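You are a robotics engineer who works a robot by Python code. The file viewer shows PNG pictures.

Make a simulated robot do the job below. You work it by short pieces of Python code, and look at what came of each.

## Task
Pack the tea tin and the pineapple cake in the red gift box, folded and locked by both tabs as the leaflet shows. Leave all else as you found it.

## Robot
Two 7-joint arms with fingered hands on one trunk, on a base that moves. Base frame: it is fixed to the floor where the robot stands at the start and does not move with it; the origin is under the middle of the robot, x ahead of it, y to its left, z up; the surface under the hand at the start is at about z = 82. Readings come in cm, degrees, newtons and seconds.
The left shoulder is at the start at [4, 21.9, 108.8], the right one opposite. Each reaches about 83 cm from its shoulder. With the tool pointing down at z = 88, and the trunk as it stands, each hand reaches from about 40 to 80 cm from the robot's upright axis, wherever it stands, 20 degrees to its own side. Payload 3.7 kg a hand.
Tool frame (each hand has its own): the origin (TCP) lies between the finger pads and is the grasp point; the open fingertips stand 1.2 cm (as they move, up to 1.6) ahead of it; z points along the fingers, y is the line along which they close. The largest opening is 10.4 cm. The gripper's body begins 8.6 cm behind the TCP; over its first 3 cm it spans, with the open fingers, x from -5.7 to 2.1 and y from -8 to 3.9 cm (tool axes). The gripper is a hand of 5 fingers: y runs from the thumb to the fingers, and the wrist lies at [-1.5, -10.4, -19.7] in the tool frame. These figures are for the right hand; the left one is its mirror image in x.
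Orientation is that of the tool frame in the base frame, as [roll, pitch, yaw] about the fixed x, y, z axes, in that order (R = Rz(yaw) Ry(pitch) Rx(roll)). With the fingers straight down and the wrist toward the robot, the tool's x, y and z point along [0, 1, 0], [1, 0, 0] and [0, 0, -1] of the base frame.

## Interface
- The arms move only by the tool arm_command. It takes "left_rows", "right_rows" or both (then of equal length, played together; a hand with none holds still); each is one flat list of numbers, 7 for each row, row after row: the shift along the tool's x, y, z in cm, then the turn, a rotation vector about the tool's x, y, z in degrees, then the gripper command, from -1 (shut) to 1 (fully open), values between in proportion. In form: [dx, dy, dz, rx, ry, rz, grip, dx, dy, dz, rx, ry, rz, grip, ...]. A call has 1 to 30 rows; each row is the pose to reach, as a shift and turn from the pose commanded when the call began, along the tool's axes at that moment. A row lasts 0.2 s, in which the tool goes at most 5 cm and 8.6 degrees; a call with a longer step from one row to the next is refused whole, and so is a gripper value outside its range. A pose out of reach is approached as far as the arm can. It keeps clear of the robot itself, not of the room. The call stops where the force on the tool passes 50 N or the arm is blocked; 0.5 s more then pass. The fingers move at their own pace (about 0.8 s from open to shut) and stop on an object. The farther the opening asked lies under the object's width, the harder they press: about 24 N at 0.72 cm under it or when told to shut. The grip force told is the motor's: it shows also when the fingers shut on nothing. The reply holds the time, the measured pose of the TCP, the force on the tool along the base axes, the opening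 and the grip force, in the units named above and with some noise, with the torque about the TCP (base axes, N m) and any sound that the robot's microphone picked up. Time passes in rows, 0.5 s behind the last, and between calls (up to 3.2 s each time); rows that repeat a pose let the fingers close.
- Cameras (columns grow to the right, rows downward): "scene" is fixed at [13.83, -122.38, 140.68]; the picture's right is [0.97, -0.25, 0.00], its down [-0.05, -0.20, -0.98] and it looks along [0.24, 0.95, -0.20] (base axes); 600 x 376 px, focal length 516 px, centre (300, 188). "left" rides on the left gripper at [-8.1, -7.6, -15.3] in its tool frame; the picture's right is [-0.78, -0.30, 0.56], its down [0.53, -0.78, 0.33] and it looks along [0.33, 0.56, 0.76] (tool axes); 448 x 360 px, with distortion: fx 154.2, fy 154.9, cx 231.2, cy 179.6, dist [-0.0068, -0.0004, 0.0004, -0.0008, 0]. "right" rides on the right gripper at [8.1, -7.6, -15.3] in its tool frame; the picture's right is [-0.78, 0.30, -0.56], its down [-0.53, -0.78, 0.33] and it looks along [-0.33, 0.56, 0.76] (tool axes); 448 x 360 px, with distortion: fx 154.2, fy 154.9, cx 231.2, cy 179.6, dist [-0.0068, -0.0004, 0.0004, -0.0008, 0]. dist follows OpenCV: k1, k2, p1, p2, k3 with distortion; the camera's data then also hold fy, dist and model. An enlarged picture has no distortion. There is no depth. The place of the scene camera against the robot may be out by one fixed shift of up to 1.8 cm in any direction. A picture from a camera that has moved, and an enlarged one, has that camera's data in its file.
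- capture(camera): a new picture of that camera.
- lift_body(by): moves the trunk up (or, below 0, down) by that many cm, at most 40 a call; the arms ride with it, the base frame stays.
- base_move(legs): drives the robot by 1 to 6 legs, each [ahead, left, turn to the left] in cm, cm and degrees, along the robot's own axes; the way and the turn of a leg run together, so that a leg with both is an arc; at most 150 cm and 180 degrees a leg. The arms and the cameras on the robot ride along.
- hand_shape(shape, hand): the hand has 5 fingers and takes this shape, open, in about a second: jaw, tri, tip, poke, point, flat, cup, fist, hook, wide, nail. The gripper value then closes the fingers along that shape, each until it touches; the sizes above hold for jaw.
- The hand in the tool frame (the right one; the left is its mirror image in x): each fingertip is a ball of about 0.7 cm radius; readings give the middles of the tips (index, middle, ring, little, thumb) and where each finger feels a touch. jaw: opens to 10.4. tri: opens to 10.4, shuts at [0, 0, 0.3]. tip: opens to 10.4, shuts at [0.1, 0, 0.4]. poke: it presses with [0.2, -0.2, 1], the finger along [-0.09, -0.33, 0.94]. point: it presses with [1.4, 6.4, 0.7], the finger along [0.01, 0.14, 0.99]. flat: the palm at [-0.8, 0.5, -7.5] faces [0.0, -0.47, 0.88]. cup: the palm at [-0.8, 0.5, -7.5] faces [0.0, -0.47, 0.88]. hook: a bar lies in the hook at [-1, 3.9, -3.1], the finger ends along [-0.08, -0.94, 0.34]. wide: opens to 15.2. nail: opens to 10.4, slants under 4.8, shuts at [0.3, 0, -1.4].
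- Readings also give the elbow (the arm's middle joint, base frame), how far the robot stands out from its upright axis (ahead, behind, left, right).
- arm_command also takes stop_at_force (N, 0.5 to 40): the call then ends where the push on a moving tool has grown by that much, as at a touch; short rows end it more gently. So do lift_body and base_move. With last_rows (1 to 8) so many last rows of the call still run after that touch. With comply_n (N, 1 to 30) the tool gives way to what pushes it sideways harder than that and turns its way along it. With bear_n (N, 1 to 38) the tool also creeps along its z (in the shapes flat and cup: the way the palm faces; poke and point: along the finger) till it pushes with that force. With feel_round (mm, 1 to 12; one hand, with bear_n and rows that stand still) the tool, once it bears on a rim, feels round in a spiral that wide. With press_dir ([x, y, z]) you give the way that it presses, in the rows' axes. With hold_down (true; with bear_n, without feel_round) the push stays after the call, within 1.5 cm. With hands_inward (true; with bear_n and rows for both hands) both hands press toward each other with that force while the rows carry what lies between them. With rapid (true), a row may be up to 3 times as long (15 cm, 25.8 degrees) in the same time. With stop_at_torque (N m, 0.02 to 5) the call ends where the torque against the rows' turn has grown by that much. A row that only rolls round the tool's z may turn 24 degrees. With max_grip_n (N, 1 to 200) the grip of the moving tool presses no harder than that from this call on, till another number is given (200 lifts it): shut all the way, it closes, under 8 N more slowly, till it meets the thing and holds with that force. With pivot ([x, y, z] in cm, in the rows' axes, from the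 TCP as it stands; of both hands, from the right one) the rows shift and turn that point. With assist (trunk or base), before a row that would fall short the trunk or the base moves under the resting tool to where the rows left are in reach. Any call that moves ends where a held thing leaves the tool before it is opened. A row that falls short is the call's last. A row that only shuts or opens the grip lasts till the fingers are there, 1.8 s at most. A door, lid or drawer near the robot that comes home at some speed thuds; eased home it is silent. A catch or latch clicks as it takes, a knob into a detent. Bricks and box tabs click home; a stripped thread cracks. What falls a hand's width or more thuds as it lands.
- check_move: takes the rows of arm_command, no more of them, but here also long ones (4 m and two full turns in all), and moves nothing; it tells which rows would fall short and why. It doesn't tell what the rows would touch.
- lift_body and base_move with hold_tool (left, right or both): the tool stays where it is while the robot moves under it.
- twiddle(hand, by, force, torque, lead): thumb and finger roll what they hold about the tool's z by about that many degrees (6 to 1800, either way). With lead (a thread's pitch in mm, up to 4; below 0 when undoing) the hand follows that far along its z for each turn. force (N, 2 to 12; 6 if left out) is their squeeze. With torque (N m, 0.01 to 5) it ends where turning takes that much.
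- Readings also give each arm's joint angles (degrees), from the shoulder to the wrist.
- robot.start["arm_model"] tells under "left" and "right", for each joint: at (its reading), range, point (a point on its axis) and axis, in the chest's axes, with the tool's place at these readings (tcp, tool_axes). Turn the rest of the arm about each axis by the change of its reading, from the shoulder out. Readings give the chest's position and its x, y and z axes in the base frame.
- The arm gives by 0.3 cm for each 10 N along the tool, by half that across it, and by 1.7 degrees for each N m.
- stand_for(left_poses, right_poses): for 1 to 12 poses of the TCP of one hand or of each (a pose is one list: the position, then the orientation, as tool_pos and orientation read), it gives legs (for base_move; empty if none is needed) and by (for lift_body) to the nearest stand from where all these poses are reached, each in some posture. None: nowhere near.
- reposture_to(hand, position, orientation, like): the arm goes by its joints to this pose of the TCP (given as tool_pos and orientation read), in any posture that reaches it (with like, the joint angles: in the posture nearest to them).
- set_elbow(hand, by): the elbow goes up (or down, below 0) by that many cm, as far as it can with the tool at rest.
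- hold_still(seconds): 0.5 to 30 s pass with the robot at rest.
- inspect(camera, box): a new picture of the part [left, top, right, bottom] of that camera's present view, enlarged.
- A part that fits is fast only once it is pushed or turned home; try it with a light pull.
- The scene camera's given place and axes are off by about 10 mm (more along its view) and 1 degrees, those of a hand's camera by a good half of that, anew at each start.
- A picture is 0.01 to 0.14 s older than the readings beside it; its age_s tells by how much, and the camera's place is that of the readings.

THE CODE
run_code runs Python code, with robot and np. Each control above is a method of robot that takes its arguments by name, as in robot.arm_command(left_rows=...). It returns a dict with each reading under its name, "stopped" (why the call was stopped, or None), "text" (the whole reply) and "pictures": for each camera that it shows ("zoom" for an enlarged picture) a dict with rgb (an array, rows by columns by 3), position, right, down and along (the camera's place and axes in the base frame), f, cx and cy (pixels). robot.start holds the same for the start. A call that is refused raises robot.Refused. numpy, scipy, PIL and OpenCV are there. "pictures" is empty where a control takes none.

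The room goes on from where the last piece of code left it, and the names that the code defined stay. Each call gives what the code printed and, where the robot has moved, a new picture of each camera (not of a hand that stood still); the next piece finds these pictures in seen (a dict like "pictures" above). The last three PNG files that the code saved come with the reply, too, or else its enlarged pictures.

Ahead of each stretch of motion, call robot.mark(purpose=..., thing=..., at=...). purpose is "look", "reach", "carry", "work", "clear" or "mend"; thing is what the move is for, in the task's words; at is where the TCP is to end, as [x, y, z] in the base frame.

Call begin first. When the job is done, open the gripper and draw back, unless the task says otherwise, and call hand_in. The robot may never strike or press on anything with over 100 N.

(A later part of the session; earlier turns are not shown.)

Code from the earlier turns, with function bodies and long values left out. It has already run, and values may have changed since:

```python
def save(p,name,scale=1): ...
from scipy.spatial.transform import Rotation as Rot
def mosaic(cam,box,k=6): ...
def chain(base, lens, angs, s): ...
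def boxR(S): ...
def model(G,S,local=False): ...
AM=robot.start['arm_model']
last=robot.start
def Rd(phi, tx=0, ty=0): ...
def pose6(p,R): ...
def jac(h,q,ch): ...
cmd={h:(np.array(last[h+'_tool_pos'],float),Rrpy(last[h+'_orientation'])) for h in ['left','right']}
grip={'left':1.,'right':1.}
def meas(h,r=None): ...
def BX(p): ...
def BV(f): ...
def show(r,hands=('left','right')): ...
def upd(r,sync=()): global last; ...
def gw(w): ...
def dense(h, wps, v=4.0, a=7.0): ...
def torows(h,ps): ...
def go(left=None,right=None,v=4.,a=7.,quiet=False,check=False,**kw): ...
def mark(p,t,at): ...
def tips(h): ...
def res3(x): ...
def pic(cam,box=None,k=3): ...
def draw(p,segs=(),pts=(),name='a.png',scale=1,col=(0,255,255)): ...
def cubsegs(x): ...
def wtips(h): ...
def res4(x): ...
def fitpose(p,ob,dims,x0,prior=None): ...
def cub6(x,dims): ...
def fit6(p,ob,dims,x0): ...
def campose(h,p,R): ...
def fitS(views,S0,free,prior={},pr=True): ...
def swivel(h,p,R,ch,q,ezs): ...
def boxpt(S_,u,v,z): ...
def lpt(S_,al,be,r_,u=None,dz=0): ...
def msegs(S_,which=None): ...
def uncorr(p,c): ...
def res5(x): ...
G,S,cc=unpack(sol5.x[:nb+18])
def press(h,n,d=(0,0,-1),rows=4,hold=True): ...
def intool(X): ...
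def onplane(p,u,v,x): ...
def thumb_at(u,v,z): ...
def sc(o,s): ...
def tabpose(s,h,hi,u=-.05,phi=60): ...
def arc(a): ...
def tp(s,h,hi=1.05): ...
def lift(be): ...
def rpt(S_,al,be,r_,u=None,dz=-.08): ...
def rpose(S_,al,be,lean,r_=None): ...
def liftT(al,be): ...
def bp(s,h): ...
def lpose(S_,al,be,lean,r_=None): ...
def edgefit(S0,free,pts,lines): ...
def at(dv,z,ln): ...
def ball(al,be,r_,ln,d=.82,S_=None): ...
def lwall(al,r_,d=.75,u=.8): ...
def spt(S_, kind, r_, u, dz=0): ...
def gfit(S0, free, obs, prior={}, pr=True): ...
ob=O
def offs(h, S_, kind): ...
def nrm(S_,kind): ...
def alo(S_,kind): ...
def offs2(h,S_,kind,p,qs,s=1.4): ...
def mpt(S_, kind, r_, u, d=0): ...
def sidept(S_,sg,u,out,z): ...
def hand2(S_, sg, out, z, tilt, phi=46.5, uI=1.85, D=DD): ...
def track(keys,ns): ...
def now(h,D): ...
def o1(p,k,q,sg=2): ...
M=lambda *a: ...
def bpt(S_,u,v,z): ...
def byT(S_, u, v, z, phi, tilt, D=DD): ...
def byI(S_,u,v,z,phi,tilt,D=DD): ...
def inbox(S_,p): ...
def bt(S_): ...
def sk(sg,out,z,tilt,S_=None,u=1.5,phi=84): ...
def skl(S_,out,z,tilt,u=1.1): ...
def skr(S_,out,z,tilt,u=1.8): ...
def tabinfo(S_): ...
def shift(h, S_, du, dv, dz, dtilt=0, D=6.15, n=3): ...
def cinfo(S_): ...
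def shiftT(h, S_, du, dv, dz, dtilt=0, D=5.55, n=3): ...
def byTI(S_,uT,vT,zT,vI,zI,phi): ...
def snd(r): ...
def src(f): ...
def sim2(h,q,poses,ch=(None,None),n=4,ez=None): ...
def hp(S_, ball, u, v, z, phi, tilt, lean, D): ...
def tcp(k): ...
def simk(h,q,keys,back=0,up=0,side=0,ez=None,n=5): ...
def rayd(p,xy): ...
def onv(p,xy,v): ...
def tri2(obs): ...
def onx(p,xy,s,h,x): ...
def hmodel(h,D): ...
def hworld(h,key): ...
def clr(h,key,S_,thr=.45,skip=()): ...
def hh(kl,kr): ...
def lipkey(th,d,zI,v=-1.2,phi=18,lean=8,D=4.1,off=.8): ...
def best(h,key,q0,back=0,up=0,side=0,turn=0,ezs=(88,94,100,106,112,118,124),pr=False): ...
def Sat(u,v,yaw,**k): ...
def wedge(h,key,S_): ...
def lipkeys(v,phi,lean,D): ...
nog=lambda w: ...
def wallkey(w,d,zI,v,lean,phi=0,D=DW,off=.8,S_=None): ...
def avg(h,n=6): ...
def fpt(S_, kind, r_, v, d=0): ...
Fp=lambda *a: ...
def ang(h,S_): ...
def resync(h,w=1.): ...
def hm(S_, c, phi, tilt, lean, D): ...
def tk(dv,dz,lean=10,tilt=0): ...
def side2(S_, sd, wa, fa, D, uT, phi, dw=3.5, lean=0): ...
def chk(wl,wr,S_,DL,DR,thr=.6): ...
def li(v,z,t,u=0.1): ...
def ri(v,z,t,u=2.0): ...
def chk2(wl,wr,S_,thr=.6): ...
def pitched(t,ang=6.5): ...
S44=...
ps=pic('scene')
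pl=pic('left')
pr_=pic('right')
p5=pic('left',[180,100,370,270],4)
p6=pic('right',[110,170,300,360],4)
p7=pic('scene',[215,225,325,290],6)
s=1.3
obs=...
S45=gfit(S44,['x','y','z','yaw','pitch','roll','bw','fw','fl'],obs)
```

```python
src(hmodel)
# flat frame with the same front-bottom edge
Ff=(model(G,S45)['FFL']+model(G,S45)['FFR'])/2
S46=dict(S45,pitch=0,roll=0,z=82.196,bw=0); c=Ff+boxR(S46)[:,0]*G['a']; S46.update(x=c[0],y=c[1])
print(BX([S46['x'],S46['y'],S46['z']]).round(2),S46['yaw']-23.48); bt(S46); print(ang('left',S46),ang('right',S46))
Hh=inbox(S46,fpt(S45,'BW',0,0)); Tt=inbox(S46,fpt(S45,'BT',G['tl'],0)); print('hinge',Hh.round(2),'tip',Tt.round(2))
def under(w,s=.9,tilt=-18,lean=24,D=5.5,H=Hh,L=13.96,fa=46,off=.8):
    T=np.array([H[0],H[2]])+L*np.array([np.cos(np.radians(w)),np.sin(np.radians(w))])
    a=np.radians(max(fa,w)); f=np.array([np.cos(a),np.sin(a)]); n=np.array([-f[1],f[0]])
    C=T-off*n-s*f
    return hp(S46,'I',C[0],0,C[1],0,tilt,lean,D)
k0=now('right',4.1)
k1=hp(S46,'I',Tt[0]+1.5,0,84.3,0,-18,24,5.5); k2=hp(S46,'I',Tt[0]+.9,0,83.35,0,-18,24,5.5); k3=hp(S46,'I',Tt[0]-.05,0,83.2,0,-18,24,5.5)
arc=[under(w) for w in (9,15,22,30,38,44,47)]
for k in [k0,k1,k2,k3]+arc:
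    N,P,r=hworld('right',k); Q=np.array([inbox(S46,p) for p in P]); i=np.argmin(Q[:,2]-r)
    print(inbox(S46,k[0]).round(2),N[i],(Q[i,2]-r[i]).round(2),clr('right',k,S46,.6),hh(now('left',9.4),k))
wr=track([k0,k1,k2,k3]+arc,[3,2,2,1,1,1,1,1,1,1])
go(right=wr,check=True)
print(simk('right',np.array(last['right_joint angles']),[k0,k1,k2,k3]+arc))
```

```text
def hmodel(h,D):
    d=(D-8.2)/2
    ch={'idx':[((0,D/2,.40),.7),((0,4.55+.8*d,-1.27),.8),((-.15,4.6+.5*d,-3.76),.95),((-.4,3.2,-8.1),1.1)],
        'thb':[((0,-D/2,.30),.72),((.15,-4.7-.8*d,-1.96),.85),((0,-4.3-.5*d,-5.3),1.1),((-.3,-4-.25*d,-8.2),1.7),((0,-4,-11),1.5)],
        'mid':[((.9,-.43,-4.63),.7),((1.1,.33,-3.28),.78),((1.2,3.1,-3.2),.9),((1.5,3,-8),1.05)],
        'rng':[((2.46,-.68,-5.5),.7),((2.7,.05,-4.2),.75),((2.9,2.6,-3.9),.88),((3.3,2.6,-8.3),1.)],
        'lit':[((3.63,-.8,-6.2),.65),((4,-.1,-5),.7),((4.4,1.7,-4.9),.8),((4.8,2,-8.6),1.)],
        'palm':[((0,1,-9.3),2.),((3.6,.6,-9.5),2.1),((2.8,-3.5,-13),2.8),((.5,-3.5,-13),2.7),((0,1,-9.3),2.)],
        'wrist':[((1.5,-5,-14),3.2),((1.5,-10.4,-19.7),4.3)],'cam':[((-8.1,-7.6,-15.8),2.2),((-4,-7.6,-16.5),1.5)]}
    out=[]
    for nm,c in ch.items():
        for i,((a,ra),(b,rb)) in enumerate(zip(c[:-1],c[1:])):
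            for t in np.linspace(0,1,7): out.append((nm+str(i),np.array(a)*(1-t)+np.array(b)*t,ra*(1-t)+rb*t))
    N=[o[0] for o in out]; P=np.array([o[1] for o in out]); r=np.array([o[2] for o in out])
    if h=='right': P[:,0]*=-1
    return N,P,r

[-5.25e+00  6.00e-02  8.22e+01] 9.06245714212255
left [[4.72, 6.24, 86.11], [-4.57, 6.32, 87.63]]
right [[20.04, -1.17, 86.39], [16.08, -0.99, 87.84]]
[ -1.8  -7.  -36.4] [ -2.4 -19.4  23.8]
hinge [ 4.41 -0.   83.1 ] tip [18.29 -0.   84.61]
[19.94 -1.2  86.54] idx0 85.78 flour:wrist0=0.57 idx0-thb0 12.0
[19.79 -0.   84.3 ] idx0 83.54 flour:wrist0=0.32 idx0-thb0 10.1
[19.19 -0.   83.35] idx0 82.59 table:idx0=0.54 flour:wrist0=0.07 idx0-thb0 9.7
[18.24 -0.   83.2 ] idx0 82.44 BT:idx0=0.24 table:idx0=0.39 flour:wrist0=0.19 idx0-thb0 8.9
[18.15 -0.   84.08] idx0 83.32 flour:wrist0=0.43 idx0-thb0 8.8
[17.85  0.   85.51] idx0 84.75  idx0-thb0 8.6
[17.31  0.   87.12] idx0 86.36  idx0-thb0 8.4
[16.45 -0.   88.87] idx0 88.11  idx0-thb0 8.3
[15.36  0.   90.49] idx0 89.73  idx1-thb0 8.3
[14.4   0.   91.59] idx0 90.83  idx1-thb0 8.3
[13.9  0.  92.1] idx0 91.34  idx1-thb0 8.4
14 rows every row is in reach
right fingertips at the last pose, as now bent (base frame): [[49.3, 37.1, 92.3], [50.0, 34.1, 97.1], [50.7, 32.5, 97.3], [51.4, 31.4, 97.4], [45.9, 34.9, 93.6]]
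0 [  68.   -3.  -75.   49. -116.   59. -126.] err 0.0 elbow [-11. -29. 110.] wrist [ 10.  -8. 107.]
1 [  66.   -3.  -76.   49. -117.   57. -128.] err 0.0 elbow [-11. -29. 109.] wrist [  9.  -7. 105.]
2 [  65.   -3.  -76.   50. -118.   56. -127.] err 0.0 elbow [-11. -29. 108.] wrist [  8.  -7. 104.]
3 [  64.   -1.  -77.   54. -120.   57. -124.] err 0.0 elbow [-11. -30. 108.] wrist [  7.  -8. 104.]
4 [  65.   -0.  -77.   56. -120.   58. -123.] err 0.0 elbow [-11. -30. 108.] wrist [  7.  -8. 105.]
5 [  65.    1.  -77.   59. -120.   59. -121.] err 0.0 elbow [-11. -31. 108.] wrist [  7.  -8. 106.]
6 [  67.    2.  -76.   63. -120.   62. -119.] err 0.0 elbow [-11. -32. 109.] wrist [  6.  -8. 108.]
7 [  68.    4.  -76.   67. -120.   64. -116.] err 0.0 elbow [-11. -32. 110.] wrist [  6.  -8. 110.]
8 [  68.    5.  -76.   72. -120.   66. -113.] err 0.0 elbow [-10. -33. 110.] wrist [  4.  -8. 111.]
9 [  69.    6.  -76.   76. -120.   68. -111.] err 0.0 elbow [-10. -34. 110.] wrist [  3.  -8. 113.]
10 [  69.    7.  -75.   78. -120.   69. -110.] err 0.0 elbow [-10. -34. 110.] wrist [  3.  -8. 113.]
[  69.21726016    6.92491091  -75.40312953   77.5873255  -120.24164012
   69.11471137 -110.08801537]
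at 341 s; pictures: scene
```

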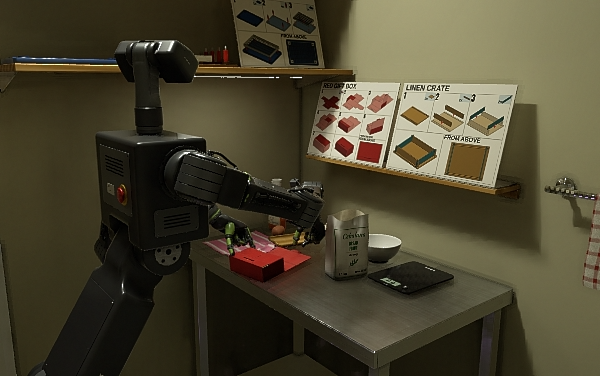

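```python
Ln=20
k1=hp(S46,'I',Tt[0]+1.5,0.2,84.3,0,-17,Ln+1,5.5); k2=hp(S46,'I',Tt[0]+.9,0.2,83.35,0,-17,Ln,5.5); k3=hp(S46,'I',Tt[0]-.05,0.2,83.25,0,-17,Ln,5.5)
arc=[under(w,lean=Ln,tilt=-17) for w in (9,15,22,30,38,44,47)]
for k in [k0,k1,k2,k3]+arc[:2]:
    print(inbox(S46,k[0]).round(2),clr('right',k,S45,2.5))
wr=track([k0,k1,k2,k3]+arc,[3,2,2,1,1,1,1,1,1,1])
go(right=wr,check=True)
simk('right',np.array(last['right_joint angles']),[k0,k1,k2,k3]+arc[:2])
p8=pic('left',[200,0,448,180],3); save(p8,'a.png',1.3)
```

```text
[19.94 -1.2  86.54] BT:idx0=1.70 flour:wrist0=0.57
[19.79  0.2  84.3 ] Lid:thb0=0.93 Lid:idx0=1.87 BT:idx0=0.76 BT:thb0=2.17 BT:mid1=2.18 table:idx0=1.49 flour:wrist0=1.50
[19.19  0.2  83.35] Lid:thb0=0.05 Lid:idx0=1.58 Lid:mid1=1.65 Lid:rng1=1.88 Lid:lit1=2.20 BT:idx0=0.74 BT:mid1=1.10 BT:rng1=1.87 BT:thb0=2.43 table:idx0=0.54 table:thb0=2.22 flour:wrist0=1.60
[18.24  0.2  83.25] Lid:thb0=0.05 Lid:idx0=0.88 Lid:mid1=1.21 Lid:rng1=1.35 Lid:lit1=1.67 BT:idx0=0.05 BT:mid1=0.66 BT:rng1=1.49 table:idx0=0.44 table:thb0=2.12 flour:wrist0=1.72
[18.15 -0.   84.08] Lid:idx0=0.32 Lid:thb0=0.88 Lid:mid1=1.94 Lid:rng1=2.04 Lid:lit1=2.41 BT:idx0=-0.53 BT:mid2=1.41 BT:rng1=2.18 table:idx0=1.26 flour:wrist0=1.77
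[17.85  0.   85.51] Lid:idx0=0.40 Lid:thb0=2.33 BT:idx0=0.10 flour:wrist0=2.30
14 rows every row is in reach
right fingertips at the last pose, as now bent (base frame): [[49.3, 37.1, 92.2], [49.8, 34.3, 97.3], [50.6, 32.7, 97.6], [51.2, 31.6, 97.8], [45.9, 34.9, 93.5]]
0 [  68.   -3.  -75.   49. -116.   59. -126.] err 0.0 elbow [-11. -29. 110.] wrist [ 10.  -8. 107.]
1 [  67.   -5.  -77.   48. -119.   58. -127.] err 0.01 elbow [-11. -28. 109.] wrist [  8.  -6. 106.]
2 [  66.   -4.  -78.   49. -120.   58. -126.] err 0.0 elbow [-11. -28. 109.] wrist [  8.  -6. 105.]
3 [  65.   -3.  -79.   53. -122.   58. -123.] err 0.0 elbow [-11. -29. 108.] wrist [  7.  -6. 105.]
4 [  66.   -2.  -79.   55. -121.   59. -123.] err 0.0 elbow [-11. -29. 109.] wrist [  7.  -6. 105.]
5 [  67.   -1.  -78.   58. -121.   61. -121.] err 0.0 elbow [-11. -30. 109.] wrist [  7.  -6. 107.]
at 341 s; pictures: scene, a.png
```

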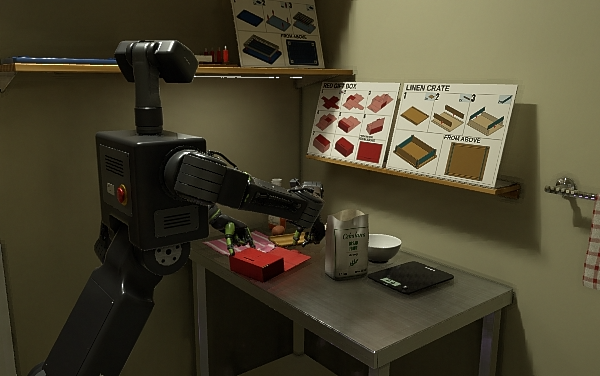

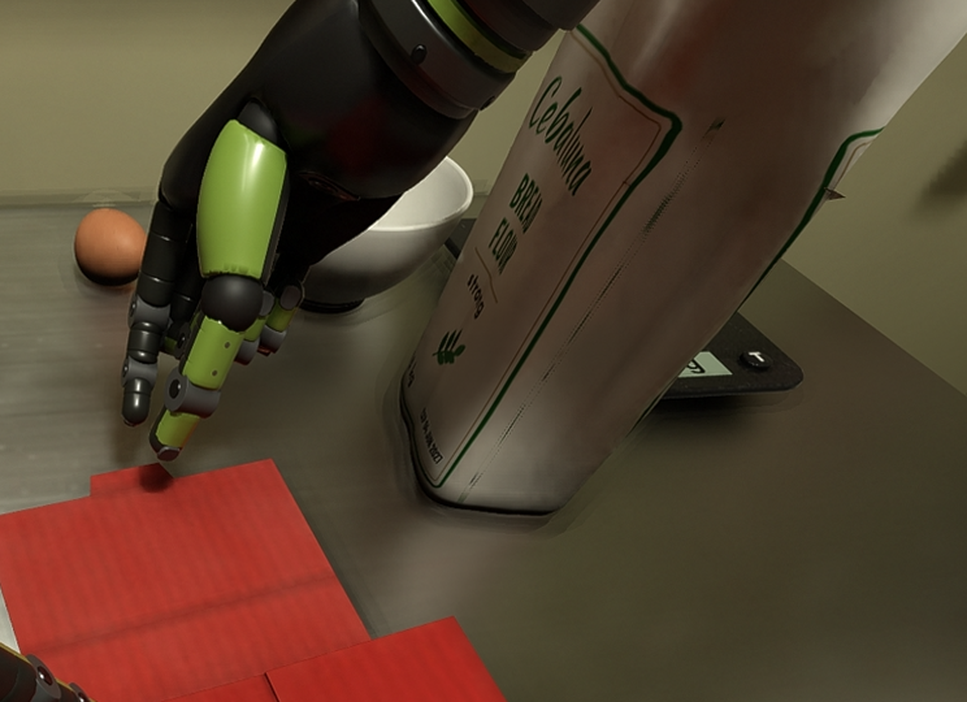

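```python
Dd=5.9
k1=hp(S46,'I',Tt[0]+1.5,0.2,84.3,0,-18,Ln+1,Dd); k2=hp(S46,'I',Tt[0]+.9,0.2,83.35,0,-18,Ln,Dd); k3=hp(S46,'I',Tt[0]-.05,0.2,83.25,0,-18,Ln,Dd)
arc=[under(w,lean=Ln,tilt=-18,D=Dd) for w in (9,14,20,26)]
mark('reach','lid tab of the red gift box',tcp(k3)[0])
r=go(right=track([k0,k1,k2,k3],[3,2,2]))
mark('work','back wall of the red gift box',tcp(arc[-1])[0])
if not r['stopped']: r=go(right=track([k3]+arc,[1,1,1,2]))
bt(S46); snd(r)
p7=pic('scene',[215,205,335,290],6); save(p7,'c.png',1.4)
p5=pic('left',[180,80,370,270],4); save(p5,'a.png',1.3)
```

```text
t 343.0 stopped None
right tcp [10.06  2.52 84.56] err [-0.01 -0.07  0.1 ] 0.3 F [0.6 0.2 0.2] w 4.27 g 0.0 elbow [-11. -29. 110.] q [  70   -2  -87   54 -114   56 -121]
  > left_touch: [[-0.19, 3.52, -0.9], -, -, -, [0.0, -4.99, 0.89]]
  > right joints allow a turn about the tool's z of: [40.0, -30.0]
t 344.5 stopped None
right tcp [ 8.8   2.27 89.19] err [ 0.01  0.09 -0.03] 0.4 F [-0.1  0.1 -0.2] w 4.36 g 0.1 elbow [-10. -31. 112.] q [  74    2  -86   64 -113   61 -115]
  > left_touch: [[-0.13, 3.39, -0.93], -, -, -, [0.11, -5.03, 0.96]]
  > right_touch: [[0.07, 2.75, -0.54], -, -, -, -]
  > right joints allow a turn about the tool's z of: [50.0, -30.0]
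left [[4.49, 6.02, 86.21], [-4.71, 6.18, 87.71]]
right [[16.95, 0.14, 87.92], [11.15, 0.11, 89.74]]
SOUND {} []
at 344 s; pictures: scene, right, c.png, a.png
```

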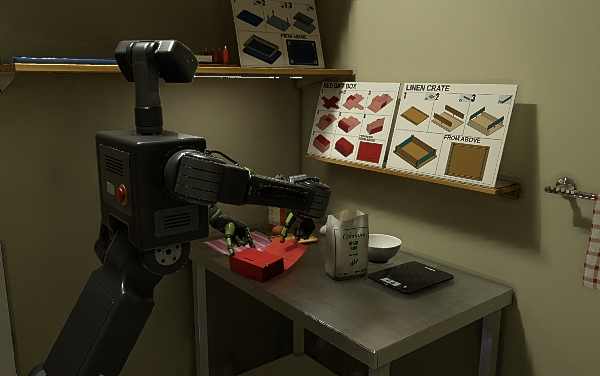

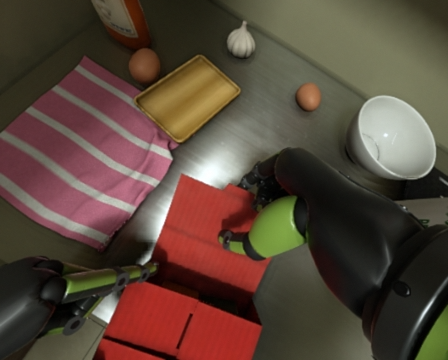

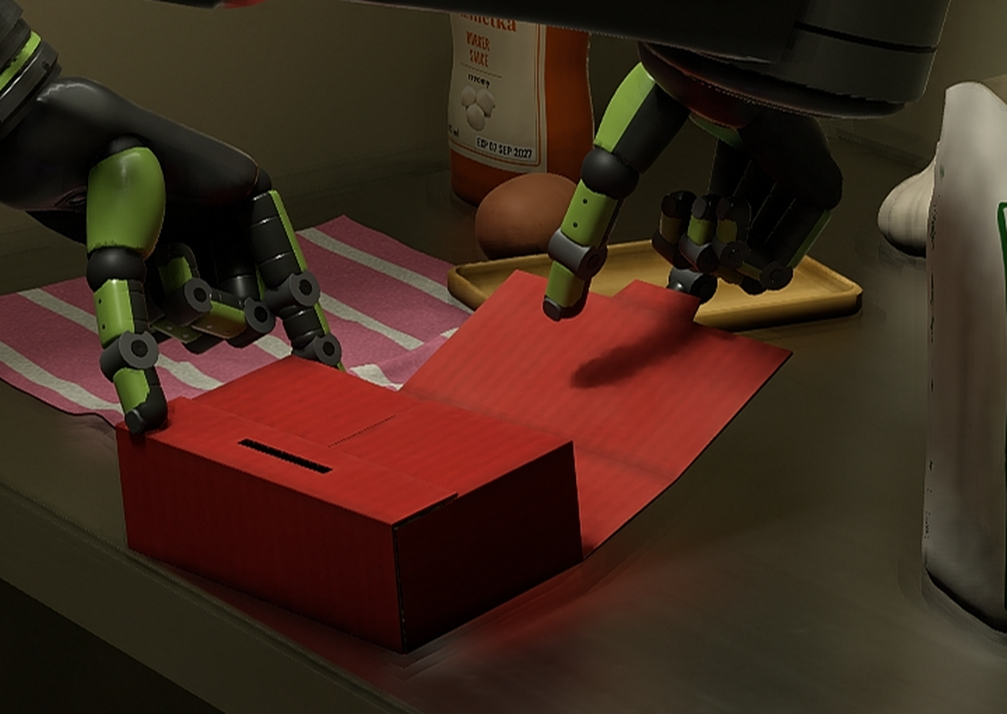

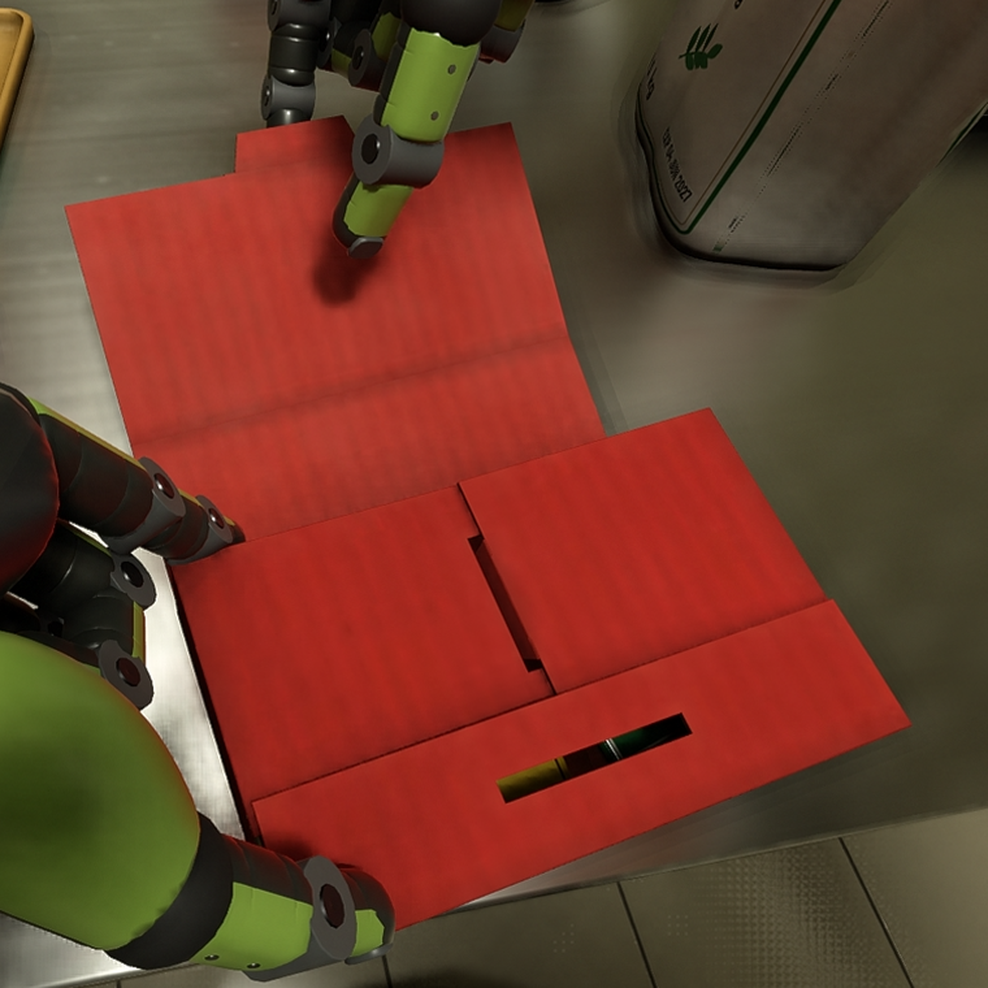

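```python
s=1.3; q=1.4
obs=[ob(p5,'LidL',(66,206),s),ob(p5,'LidR',(510,122),s),ob(p5,'BTtL',(237,133),s),ob(p5,'RWB',(709,408),s),ob(p5,'LipR',(832,599),s),ob(p5,'FWR',(911,724),s),ob(p5,'LipL',(253,801),s),ob(p5,'BWR',(568,334),s),
 ob(p7,'LidR',(793,353),q),ob(p7,'LidL',(516,270),q),ob(p7,'RWB',(573,441),q),ob(p7,'FWR',(393,525),q),ob(p7,'FFR',(403,652),q),ob(p7,'FFL',(128,547),q),ob(p7,'FBR',(583,560),q),ob(p7,'BWR',(679,477),q),ob(p7,'BTtL',(636,280),q)]
S47=gfit(dict(S45,bw=12,bl=10),['x','y','z','yaw','pitch','bw','bl','fw','fl'],obs)
def cang(h,S_):
    p,R=cmd[h]; Rb=Rd(S_['yaw']-23.48).T@R; z,x,y=Rot.from_matrix(Rb).as_euler('ZXY',degrees=True); return np.array([-z,-x,y])
print(cang('left',S46),ang('left',S46),(grip['left']+1)*5.2,(meas('left')[0]-cmd['left'][0]).round(2))
kL0=now('left',(grip['left']+1)*5.2+1.4); T0=inbox(S46,kL0[0]-kL0[1][:,1]*kL0[2]); print(inbox(S46,kL0[0]).round(2),T0.round(2))
print([l for l in last['text'].split('\n') if l.startswith('left_')])
print(inbox(S46,model(G,S47)['LWB']).round(2),inbox(S46,model(G,S47)['FWL']).round(2))
print(AM['right']['range'],AM['left']['range'])
```

```text
x=38.07 y=29.72 z=82.73 yaw=32.82 pitch=-6.82 bw=12.55 bl=8.71 fw=90.49 fl=90.77 | centre [-5.310e+00 -4.000e-02  8.273e+01] turn 9.3 [-0.5, 1.6, 1.0, 0.4, 0.4, 2.8, -1.1, 2.6, 0.2, 0.1, -0.2, -0.2, -0.7, 1.1, 0.6, 0.3, 1.1, -1.9, 0.7, -1.1, -0.8, -0.6, 1.4, -1.8, 2.9, 0.3, 2.1, -0.4, 0.6, -0.9, 0.0, 0.1, 0.6, -0.5]
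[ -1.74062362  -6.50000001 -35.99971761] [ -1.9  -7.1 -36.4] 7.9 [ 0.01 -0.08  0.14]
[ 4.83  6.28 86.28] [-4.41  6.56 87.34]
['left_tool_pos: [34.74, 35.46, 87.22]', 'left_orientation: [-171.2, 36.1, 125.9]', 'left_ft_force: [0.2, -0.6, 6.3]', 'left_ft_torque: [-0.12, 0.19, 0.03]', 'left_width: 9.13', 'left_gripper_force: 6.9', 'left_shape: tip', 'left_fingertips: [[-0.03, 4.39, 0.61], [0.69, -0.28, -5.87], [2.69, -0.37, -6.58], [3.66, -0.63, -7.15], [-0.35, -4.92, 0.41]]', 'left_touch: [[-0.13, 3.39, -0.93], -, -, -, [0.11, -5.03, 0.96]]', 'left_joint angles: [-8.6, 18.1, 4.8, 127.8, 40.1, -77.8, 33.0]', 'left_elbow: [-4.87, 34.33, 91.13]']
[ 3.78  7.79 87.76] [-5.1   7.52 87.23]
[[-66.0, 170.0], [-23.0, 147.0], [-147.0, 147.0], [2.0, 144.0], [-164.0, 164.0], [-115.0, 115.0], [-172.0, 172.0]] [[-66.0, 170.0], [-23.0, 147.0], [-147.0, 147.0], [2.0, 144.0], [-164.0, 164.0], [-115.0, 115.0], [-172.0, 172.0]]
at 344 s; pictures: none, as the robot has not moved
```

```python
def Lk(u,v,z,phi,tilt,D=9.3,lean=-36): return hp(S46,'T',u,v,z,phi,tilt,lean,D)
kl=[Lk(-4.41,6.56,87.34,-1.74,-6.5),Lk(-4.05,6.56,87.30,-1.74,-10),Lk(-3.7,6.56,87.22,-1.74,-13.3),Lk(-3.3,6.56,87.15,-1.74,-13.3,D=9.9),Lk(-3.25,6.56,87.1,2,-4,D=9.9),Lk(-3.25,6.56,87.1,10,4,D=9.9),Lk(-3.25,6.56,87.1,20,7,D=9.9)]
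wl=track(kl,[1,1,2,2,2,2])
wl=[(p,R,gw(7.9) if i<3 else gw(8.5),1) for i,(p,R,_,_) in enumerate(wl)]
Hf=np.array([4.46,0,82.12]); Hm=(Hh+Hf)/2
kr=[now('right',Dd),under(31,H=Hm,s=1.0,D=Dd,lean=20),under(36,H=Hf,s=1.1,D=Dd,lean=20),under(47,H=Hf,s=1.3,D=Dd,lean=20)]
wr=nog(track(kr,[1,2,7]))
Sx=dict(S46,bw=40,bl=9,fw=90,fl=92)
chk2(wl,wr,Sx,.5)
go(left=wl,right=wr,check=True)
```

```text
0 LF:idx0=0.18 FW:thb0=-0.37 Lip:thb0=-0.68 | BT:mid0=-0.33 | idx0-thb0 7.9
1 FW:thb0=-0.03 Lip:thb0=-0.75 | BT:mid0=-0.44 | idx1-thb0 7.9
2 LW:thb0=0.46 FW:thb0=0.32 Lip:thb0=-0.80 | BT:mid1=-0.37 | idx1-thb0 7.7
3 LW:thb0=0.46 FW:thb0=0.37 Lip:thb0=-0.80 BW:idx0=0.10 | BT:mid1=-0.22 | idx1-thb0 7.6
4 LW:thb0=0.44 FW:thb0=0.33 Lip:thb0=-0.78 | BT:mid1=-0.07 | idx1-thb0 7.6
5 LW:thb0=0.43 FW:thb0=0.35 Lip:thb0=-0.75 | BT:mid1=0.05 | idx0-thb0 7.5
6 LW:thb0=0.43 FW:thb0=0.24 Lip:thb0=-0.75 | BT:mid1=0.19 | idx0-thb0 7.9
7 LW:thb0=0.43 FW:thb0=0.22 Lip:thb0=-0.75 | Lid:idx0=0.38 BT:idx0=0.32 BT:mid1=0.33 | idx0-thb0 8.2
8 LW:thb0=0.46 FW:thb0=0.13 Lip:thb0=-0.75 | Lid:idx0=0.00 BT:idx0=-0.06 BT:mid1=0.49 | idx0-thb0 8.9
9 LW:thb0=0.46 FW:thb0=0.12 Lip:thb0=-0.75 | Lid:idx0=-0.37 BT:idx0=-0.43 | idx0-thb0 9.6
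10 rows every row is in reach
left fingertips at the last pose, as now bent (base frame): [[37.6, 40.9, 87.9], [30.9, 39.4, 92.1], [29.4, 40.5, 91.6], [28.3, 41.1, 91.4], [32.1, 33.4, 87.2]]
right fingertips at the last pose, as now bent (base frame): [[49.7, 37.3, 90.8], [49.5, 34.2, 96.1], [50.3, 32.5, 96.4], [50.9, 31.5, 96.6], [44.8, 34.2, 92.7]]
at 344 s; pictures: scene
```

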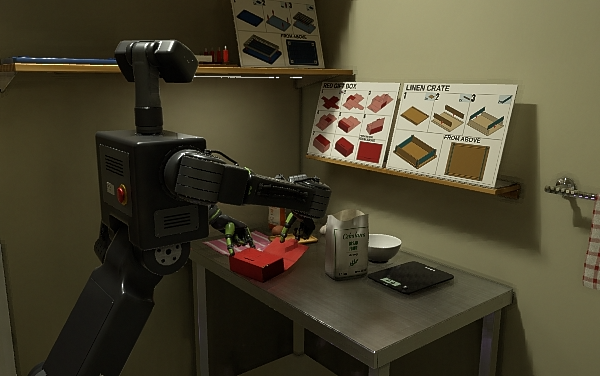

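```python
tips=[t for h in ('left','right') for t in np.array(wtips(h))[[0,4]]]
p9=pic('scene',[222,243,262,275],6); draw(p9,msegs(S47),tips,'a.png',4)
p10=pic('left',[215,215,275,265],6); draw(p10,msegs(S47),tips,'b.png',2.6)
```

```text
at 344 s; pictures: a.png, b.png
```

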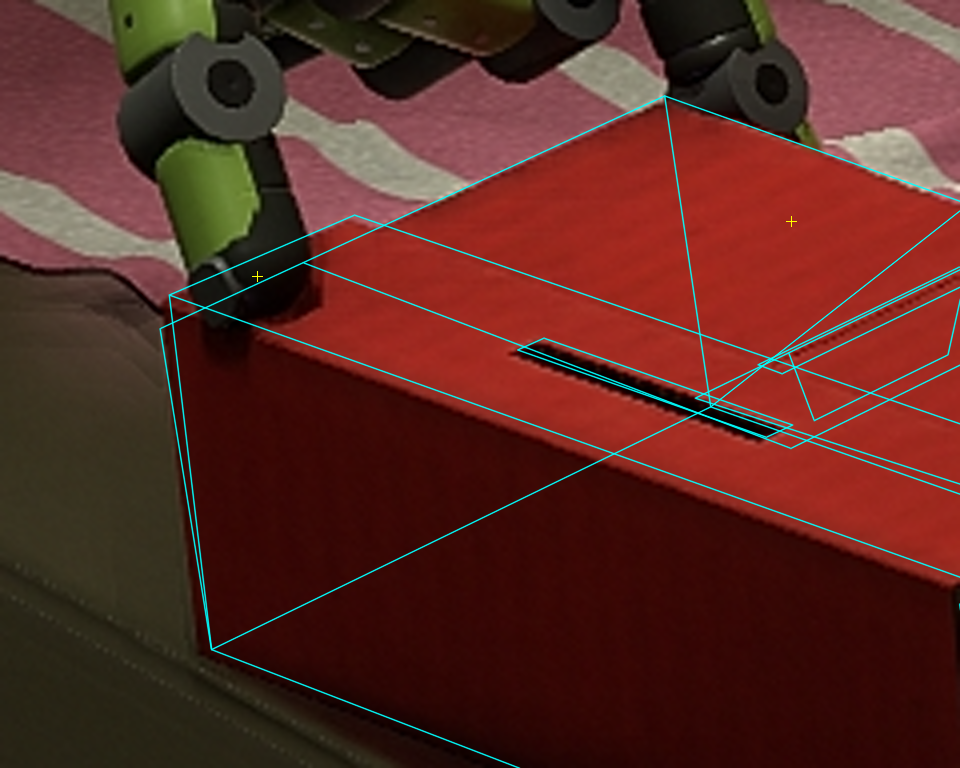

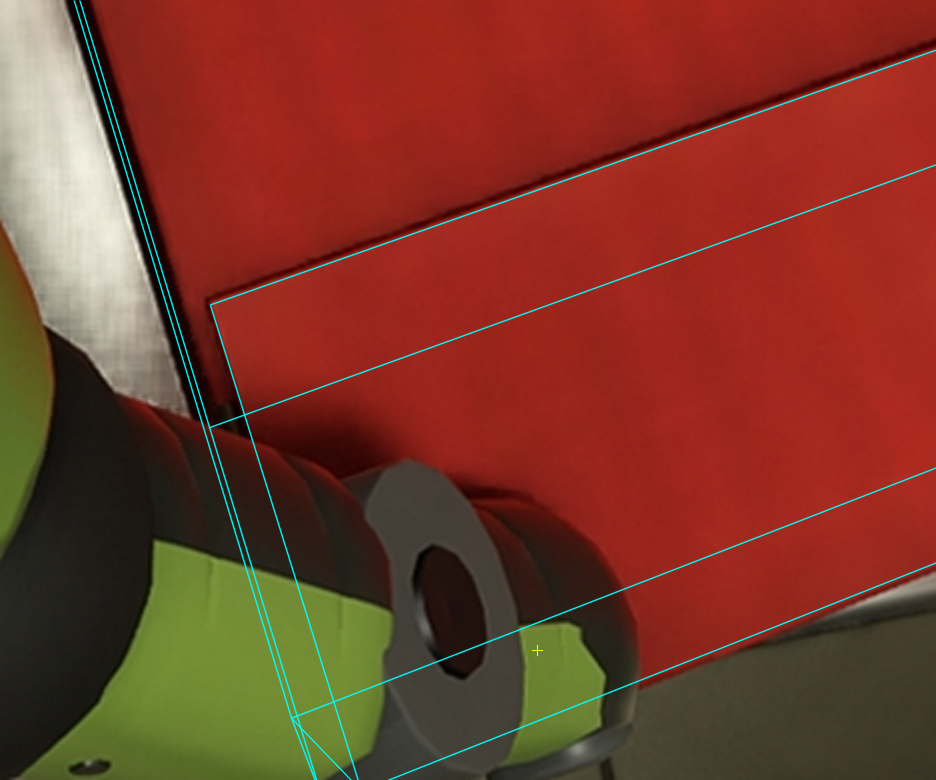

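```python
kl=[Lk(-4.41,6.56,87.34,-1.74,-6.5),Lk(-4.1,6.56,87.30,-1.74,-9.5),Lk(-3.85,6.56,87.24,-1.74,-12,D=9.7),Lk(-3.6,6.56,87.18,-1.74,-13,D=10.2),Lk(-3.4,6.56,87.12,-1.74,-12,D=10.7),Lk(-3.35,6.56,87.1,2,-3,D=10.7),Lk(-3.35,6.56,87.1,10,3,D=10.7),Lk(-3.35,6.56,87.1,19,6,D=10.7)]
wl=track(kl,[1,1,1,1,2,2,2])
gs=[7.9,7.9,8.3,8.8,9.3,9.3,9.3,9.3,9.3,9.3]
wl=[(p,R,gw(g),1) for (p,R,_,_),g in zip(wl,gs)]
kr=[now('right',Dd),under(30,H=Hm,s=1.0,D=Dd,lean=20),under(35,H=Hf,s=1.0,D=Dd,lean=20),under(47,H=Hf,s=1.15,D=Dd,lean=20)]
wr=nog(track(kr,[2,3,5]))
mark('work','back wall of the red gift box',tcp(kr[-1])[0])
r=go(left=wl,right=wr)
bt(S46); snd(r)
p7=pic('scene',[215,195,335,290],6); save(p7,'c.png',1.4)
p5=pic('left',[180,80,400,300],4); save(p5,'a.png',1.15)
```

```text
t 347.1 stopped None
left tcp [-5.12  8.52 88.31] err [-0.11 -0.15  0.39] 1.2 F [-1.4 -0.8  9.2] w 9.44 g 0.0 elbow [-48.  18.  91.] q [-19  12   1 136  13 -63  48]
right tcp [ 5.81  1.79 92.14] err [ 0.11  0.1  -0.01] 0.4 F [-0.   0.4 -1.2] w 4.38 g 0.1 elbow [-10. -34. 114.] q [  76    6  -86   76 -114   66 -108]
  > left_touch: [-, -, -, -, [0.15, -5.97, 0.78]]
  > right_touch: [[0.15, 2.31, 0.21], -, -, -, -]
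  > left joints allow a turn about the tool's z of: [60.0, -40.0]
  > right joints allow a turn about the tool's z of: [60.0, -40.0]
left [[6.49, 9.76, 88.38], [-3.69, 6.28, 87.69]]
right [[13.78, 0.17, 90.97], [8.12, 0.11, 92.69]]
SOUND {} []
at 347 s; pictures: scene, right, left, c.png, a.png
```

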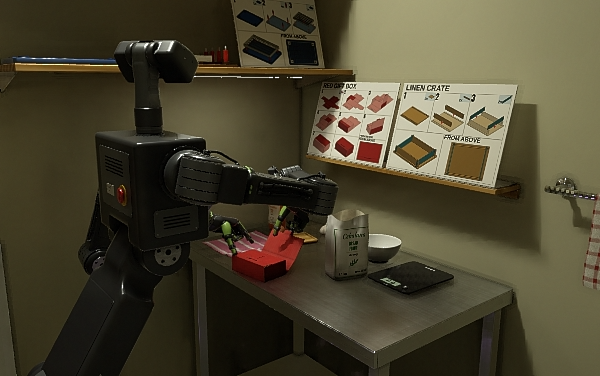

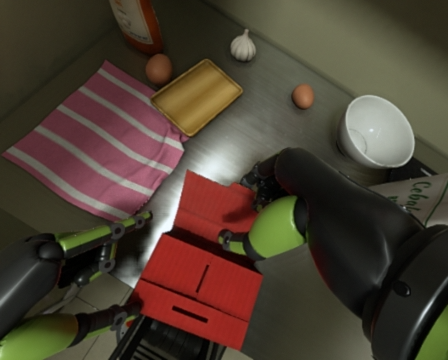

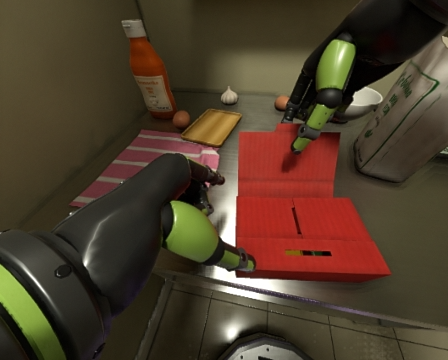

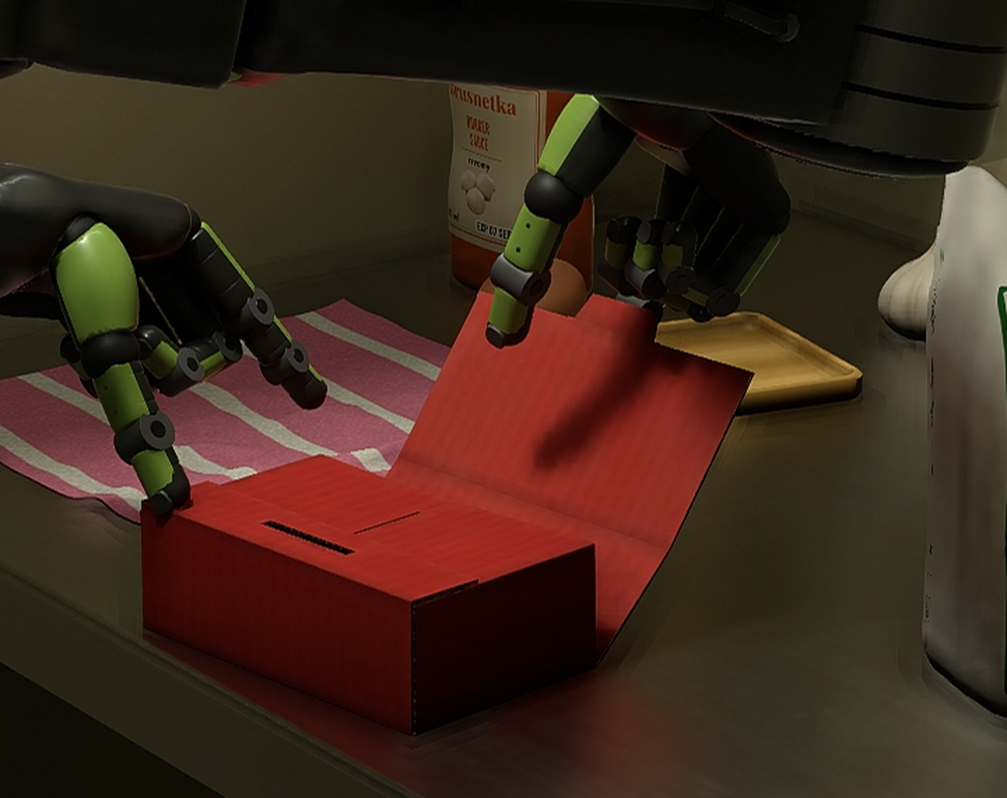

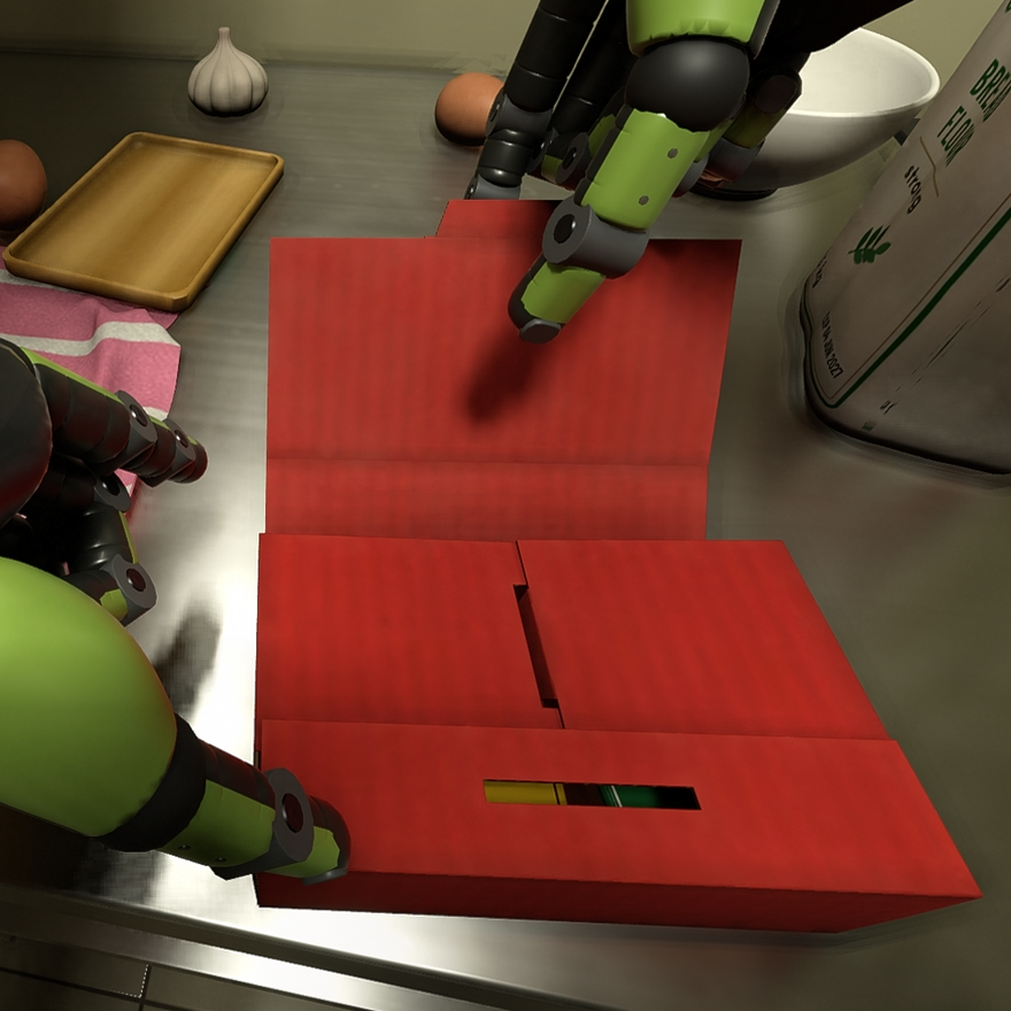

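```python
s=1.15; q=1.4
obs=[ob(p5,'LidL',(272,238),s),ob(p5,'LidR',(741,240),s),ob(p5,'BTtL',(448,200),s),ob(p5,'RWB',(783,541),s),ob(p5,'LWB',(260,533),s),ob(p5,'LipR',(894,741),s),ob(p5,'FWR',(981,895),s),ob(p5,'LipL',(263,719),s),ob(p5,'BWR',(708,465),s),ob(p5,'BWL',(268,459),s),ob(p5,'FFL',(259,906),s),ob(p5,'FFR',(840,932),s),
 ob(p7,'LidR',(754,373),q),ob(p7,'LidL',(478,292),q),ob(p7,'RWB',(595,544),q),ob(p7,'FWR',(413,602),q),ob(p7,'FFR',(413,733),q),ob(p7,'FFL',(143,628),q),ob(p7,'FBR',(597,665),q),ob(p7,'BWR',(668,552),q),ob(p7,'BTtL',(594,295),q),ob(p7,'LWB',(323,455),q)]
S48=gfit(dict(S46,bw=40,bl=10),['x','y','z','yaw','pitch','roll','bw','bl','fw','fl'],obs)
bt(S48); print(ang('left',S48),ang('right',S48))
print([l for l in last['text'].split('\n') if l.startswith('left_f') or l.startswith('right_f')])
```

```text
x=38.36 y=29.82 z=82.25 yaw=31.51 pitch=-0.79 roll=-0.35 bw=39.47 bl=12.08 fw=90.49 fl=93.23 | centre [-5.000e+00 -6.000e-02  8.225e+01] turn 8.0 [0.0, 0.9, 0.2, -0.2, 1.1, 1.6, -1.0, 1.7, -0.1, 1.9, 0.1, -0.1, 1.6, -1.6, 0.6, 0.3, 0.4, -1.4, 0.4, -1.9, 1.4, -3.7, -3.3, -3.3, -0.3, 0.1, 0.7, 0.3, -3.7, -0.1, -2.1, -1.1, -1.2, 1.3, -1.0, -0.4, -3.1, 0.6, 0.6, -1.4, -0.6, 0.6, -4.7, -0.5]
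left [[6.17, 10.0, 88.38], [-3.95, 6.33, 87.69]]
right [[13.67, 0.52, 90.97], [8.03, 0.35, 92.69]]
[ 19.5   4.9 -36.3] [  0.8 -18.3  20.1]
['left_ft_force: [-1.0, -1.3, 9.2]', 'left_ft_torque: [-0.45, 0.33, 0.04]', 'left_fingertips: [[0.03, 5.21, 0.45], [0.76, -0.42, -4.8], [2.49, -0.74, -5.55], [3.73, -0.8, -6.23], [-0.18, -5.57, 0.31]]', 'right_ft_force: [-0.2, 0.4, -1.2]', 'right_ft_torque: [-0.02, 0.02, -0.01]', 'right_fingertips: [[0.1, 2.82, 0.35], [-0.88, -0.41, -4.7], [-2.47, -0.63, -5.55], [-3.61, -0.86, -6.06], [-0.03, -3.09, 0.46]]']
at 347 s; pictures: none, as the robot has not moved
```

```python
S49=dict(S48,pitch=0,roll=0,z=82.196)
def lidpt(w,f,r_,off):
    A=np.radians(w); B=np.radians(w+f)
    return np.array([G['a'],82.12])+G['hb']*np.array([np.cos(A),np.sin(A)])+r_*np.array([np.cos(B),np.sin(B)])+off*np.array([np.sin(B),-np.cos(B)])
def lidkey(w,f,r_,v,tilt=-18,lean=20,D=Dd,ball='I',off=.8,S_=None,phi=0):
    C=lidpt(w,f,r_,off); return hp(S_ or S49,ball,C[0],v,C[1],phi,tilt,lean,D)
st=[(47,13,7.0),(56,14.5,6.8),(66,16,6.7),(76,18,6.7),(85,21,6.7),(90,26,6.7),(90,33,6.7)]
kr=[now('right',Dd)]+[lidkey(w,f,r_,.7) for w,f,r_ in st]
kLn=now('left',10.7)
for (w,f,r_),k in zip(st,kr[1:]): print(w,f,inbox(S49,k[0]).round(2),clr('right',k,dict(S49,bw=w,bl=f),.6),'|',clr('left',kLn,dict(S49,bw=w,bl=f),1.5),'|',hh(kLn,k))
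wr=nog(track(kr,[2,2,2,2,2,2,2]))
mark('work','back wall of the red gift box',tcp(kr[-1])[0])
r=go(right=wr)
bt(S49); snd(r)
p7=pic('scene',[215,185,335,290],6); save(p7,'c.png',1.4)
p5=pic('left',[180,40,420,300],4); save(p5,'a.png',1.)
```

```text
47 13 [12.34  0.7  91.74] Lid:idx0=0.03 BT:idx0=0.09 BT:mid1=0.29 | LW:thb0=0.38 LF:thb0=0.96 FW:thb0=-0.24 Lip:thb0=-0.75 | idx0-thb0 9.6
56 14.5 [10.51  0.7  92.75] Lid:idx0=0.02 BT:idx0=0.19 BT:mid1=0.23 | LW:thb0=0.38 LF:thb0=0.96 FW:thb0=-0.24 Lip:thb0=-0.75 | idx0-idx0 9.9
66 16 [ 8.39  0.7  93.58] Lid:idx0=0.01 BT:idx0=0.28 BT:mid1=0.36 | LW:thb0=0.38 LF:thb0=0.96 FW:thb0=-0.24 Lip:thb0=-0.75 | idx0-idx0 9.7
76 18 [ 6.1   0.7  94.11] Lid:idx0=-0.00 BT:idx0=0.30 | LW:thb0=0.38 LF:thb0=0.96 FW:thb0=-0.24 Lip:thb0=-0.75 | thb2-thb0 9.5
85 21 [ 3.86  0.7  94.17] Lid:idx0=-0.02 BT:idx0=0.29 | LW:thb0=0.38 LF:thb0=0.96 FW:thb0=-0.24 Lip:thb0=-0.75 | thb2-thb0 8.6
90 26 [ 2.25  0.7  93.9 ] Lid:idx0=-0.02 BT:idx0=0.28 | LW:thb0=0.38 LF:thb0=0.96 FW:thb0=-0.24 Lip:thb0=-0.75 | thb1-thb0 8.2
90 33 [ 1.49  0.7  93.58] Lid:idx0=-0.03 BT:idx0=0.27 | LW:thb0=0.38 LF:thb0=0.96 FW:thb0=-0.24 Lip:thb0=-0.75 | cam0-cam0 7.6
t 351.2 stopped None
right tcp [-6.05  0.51 94.9 ] err [0.24 0.16 0.11] 0.4 F [0.7 0.  1.2] w 4.4 g 0.0 elbow [-10. -38. 114.] q [  77   13  -88  107 -121   75  -83]
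  > left_touch: [-, -, -, -, [0.31, -5.97, 0.76]]
  > right_touch: [[-0.21, 2.39, 0.82], -, -, -, -]
  > right joints allow a turn about the tool's z of: [350.0, -60.0]
left [[6.23, 9.97, 88.4], [-3.76, 6.54, 87.62]]
right [[1.68, 0.82, 93.72], [-4.03, 0.85, 95.45]]
SOUND {} []
at 351 s; pictures: scene, right, c.png, a.png
```

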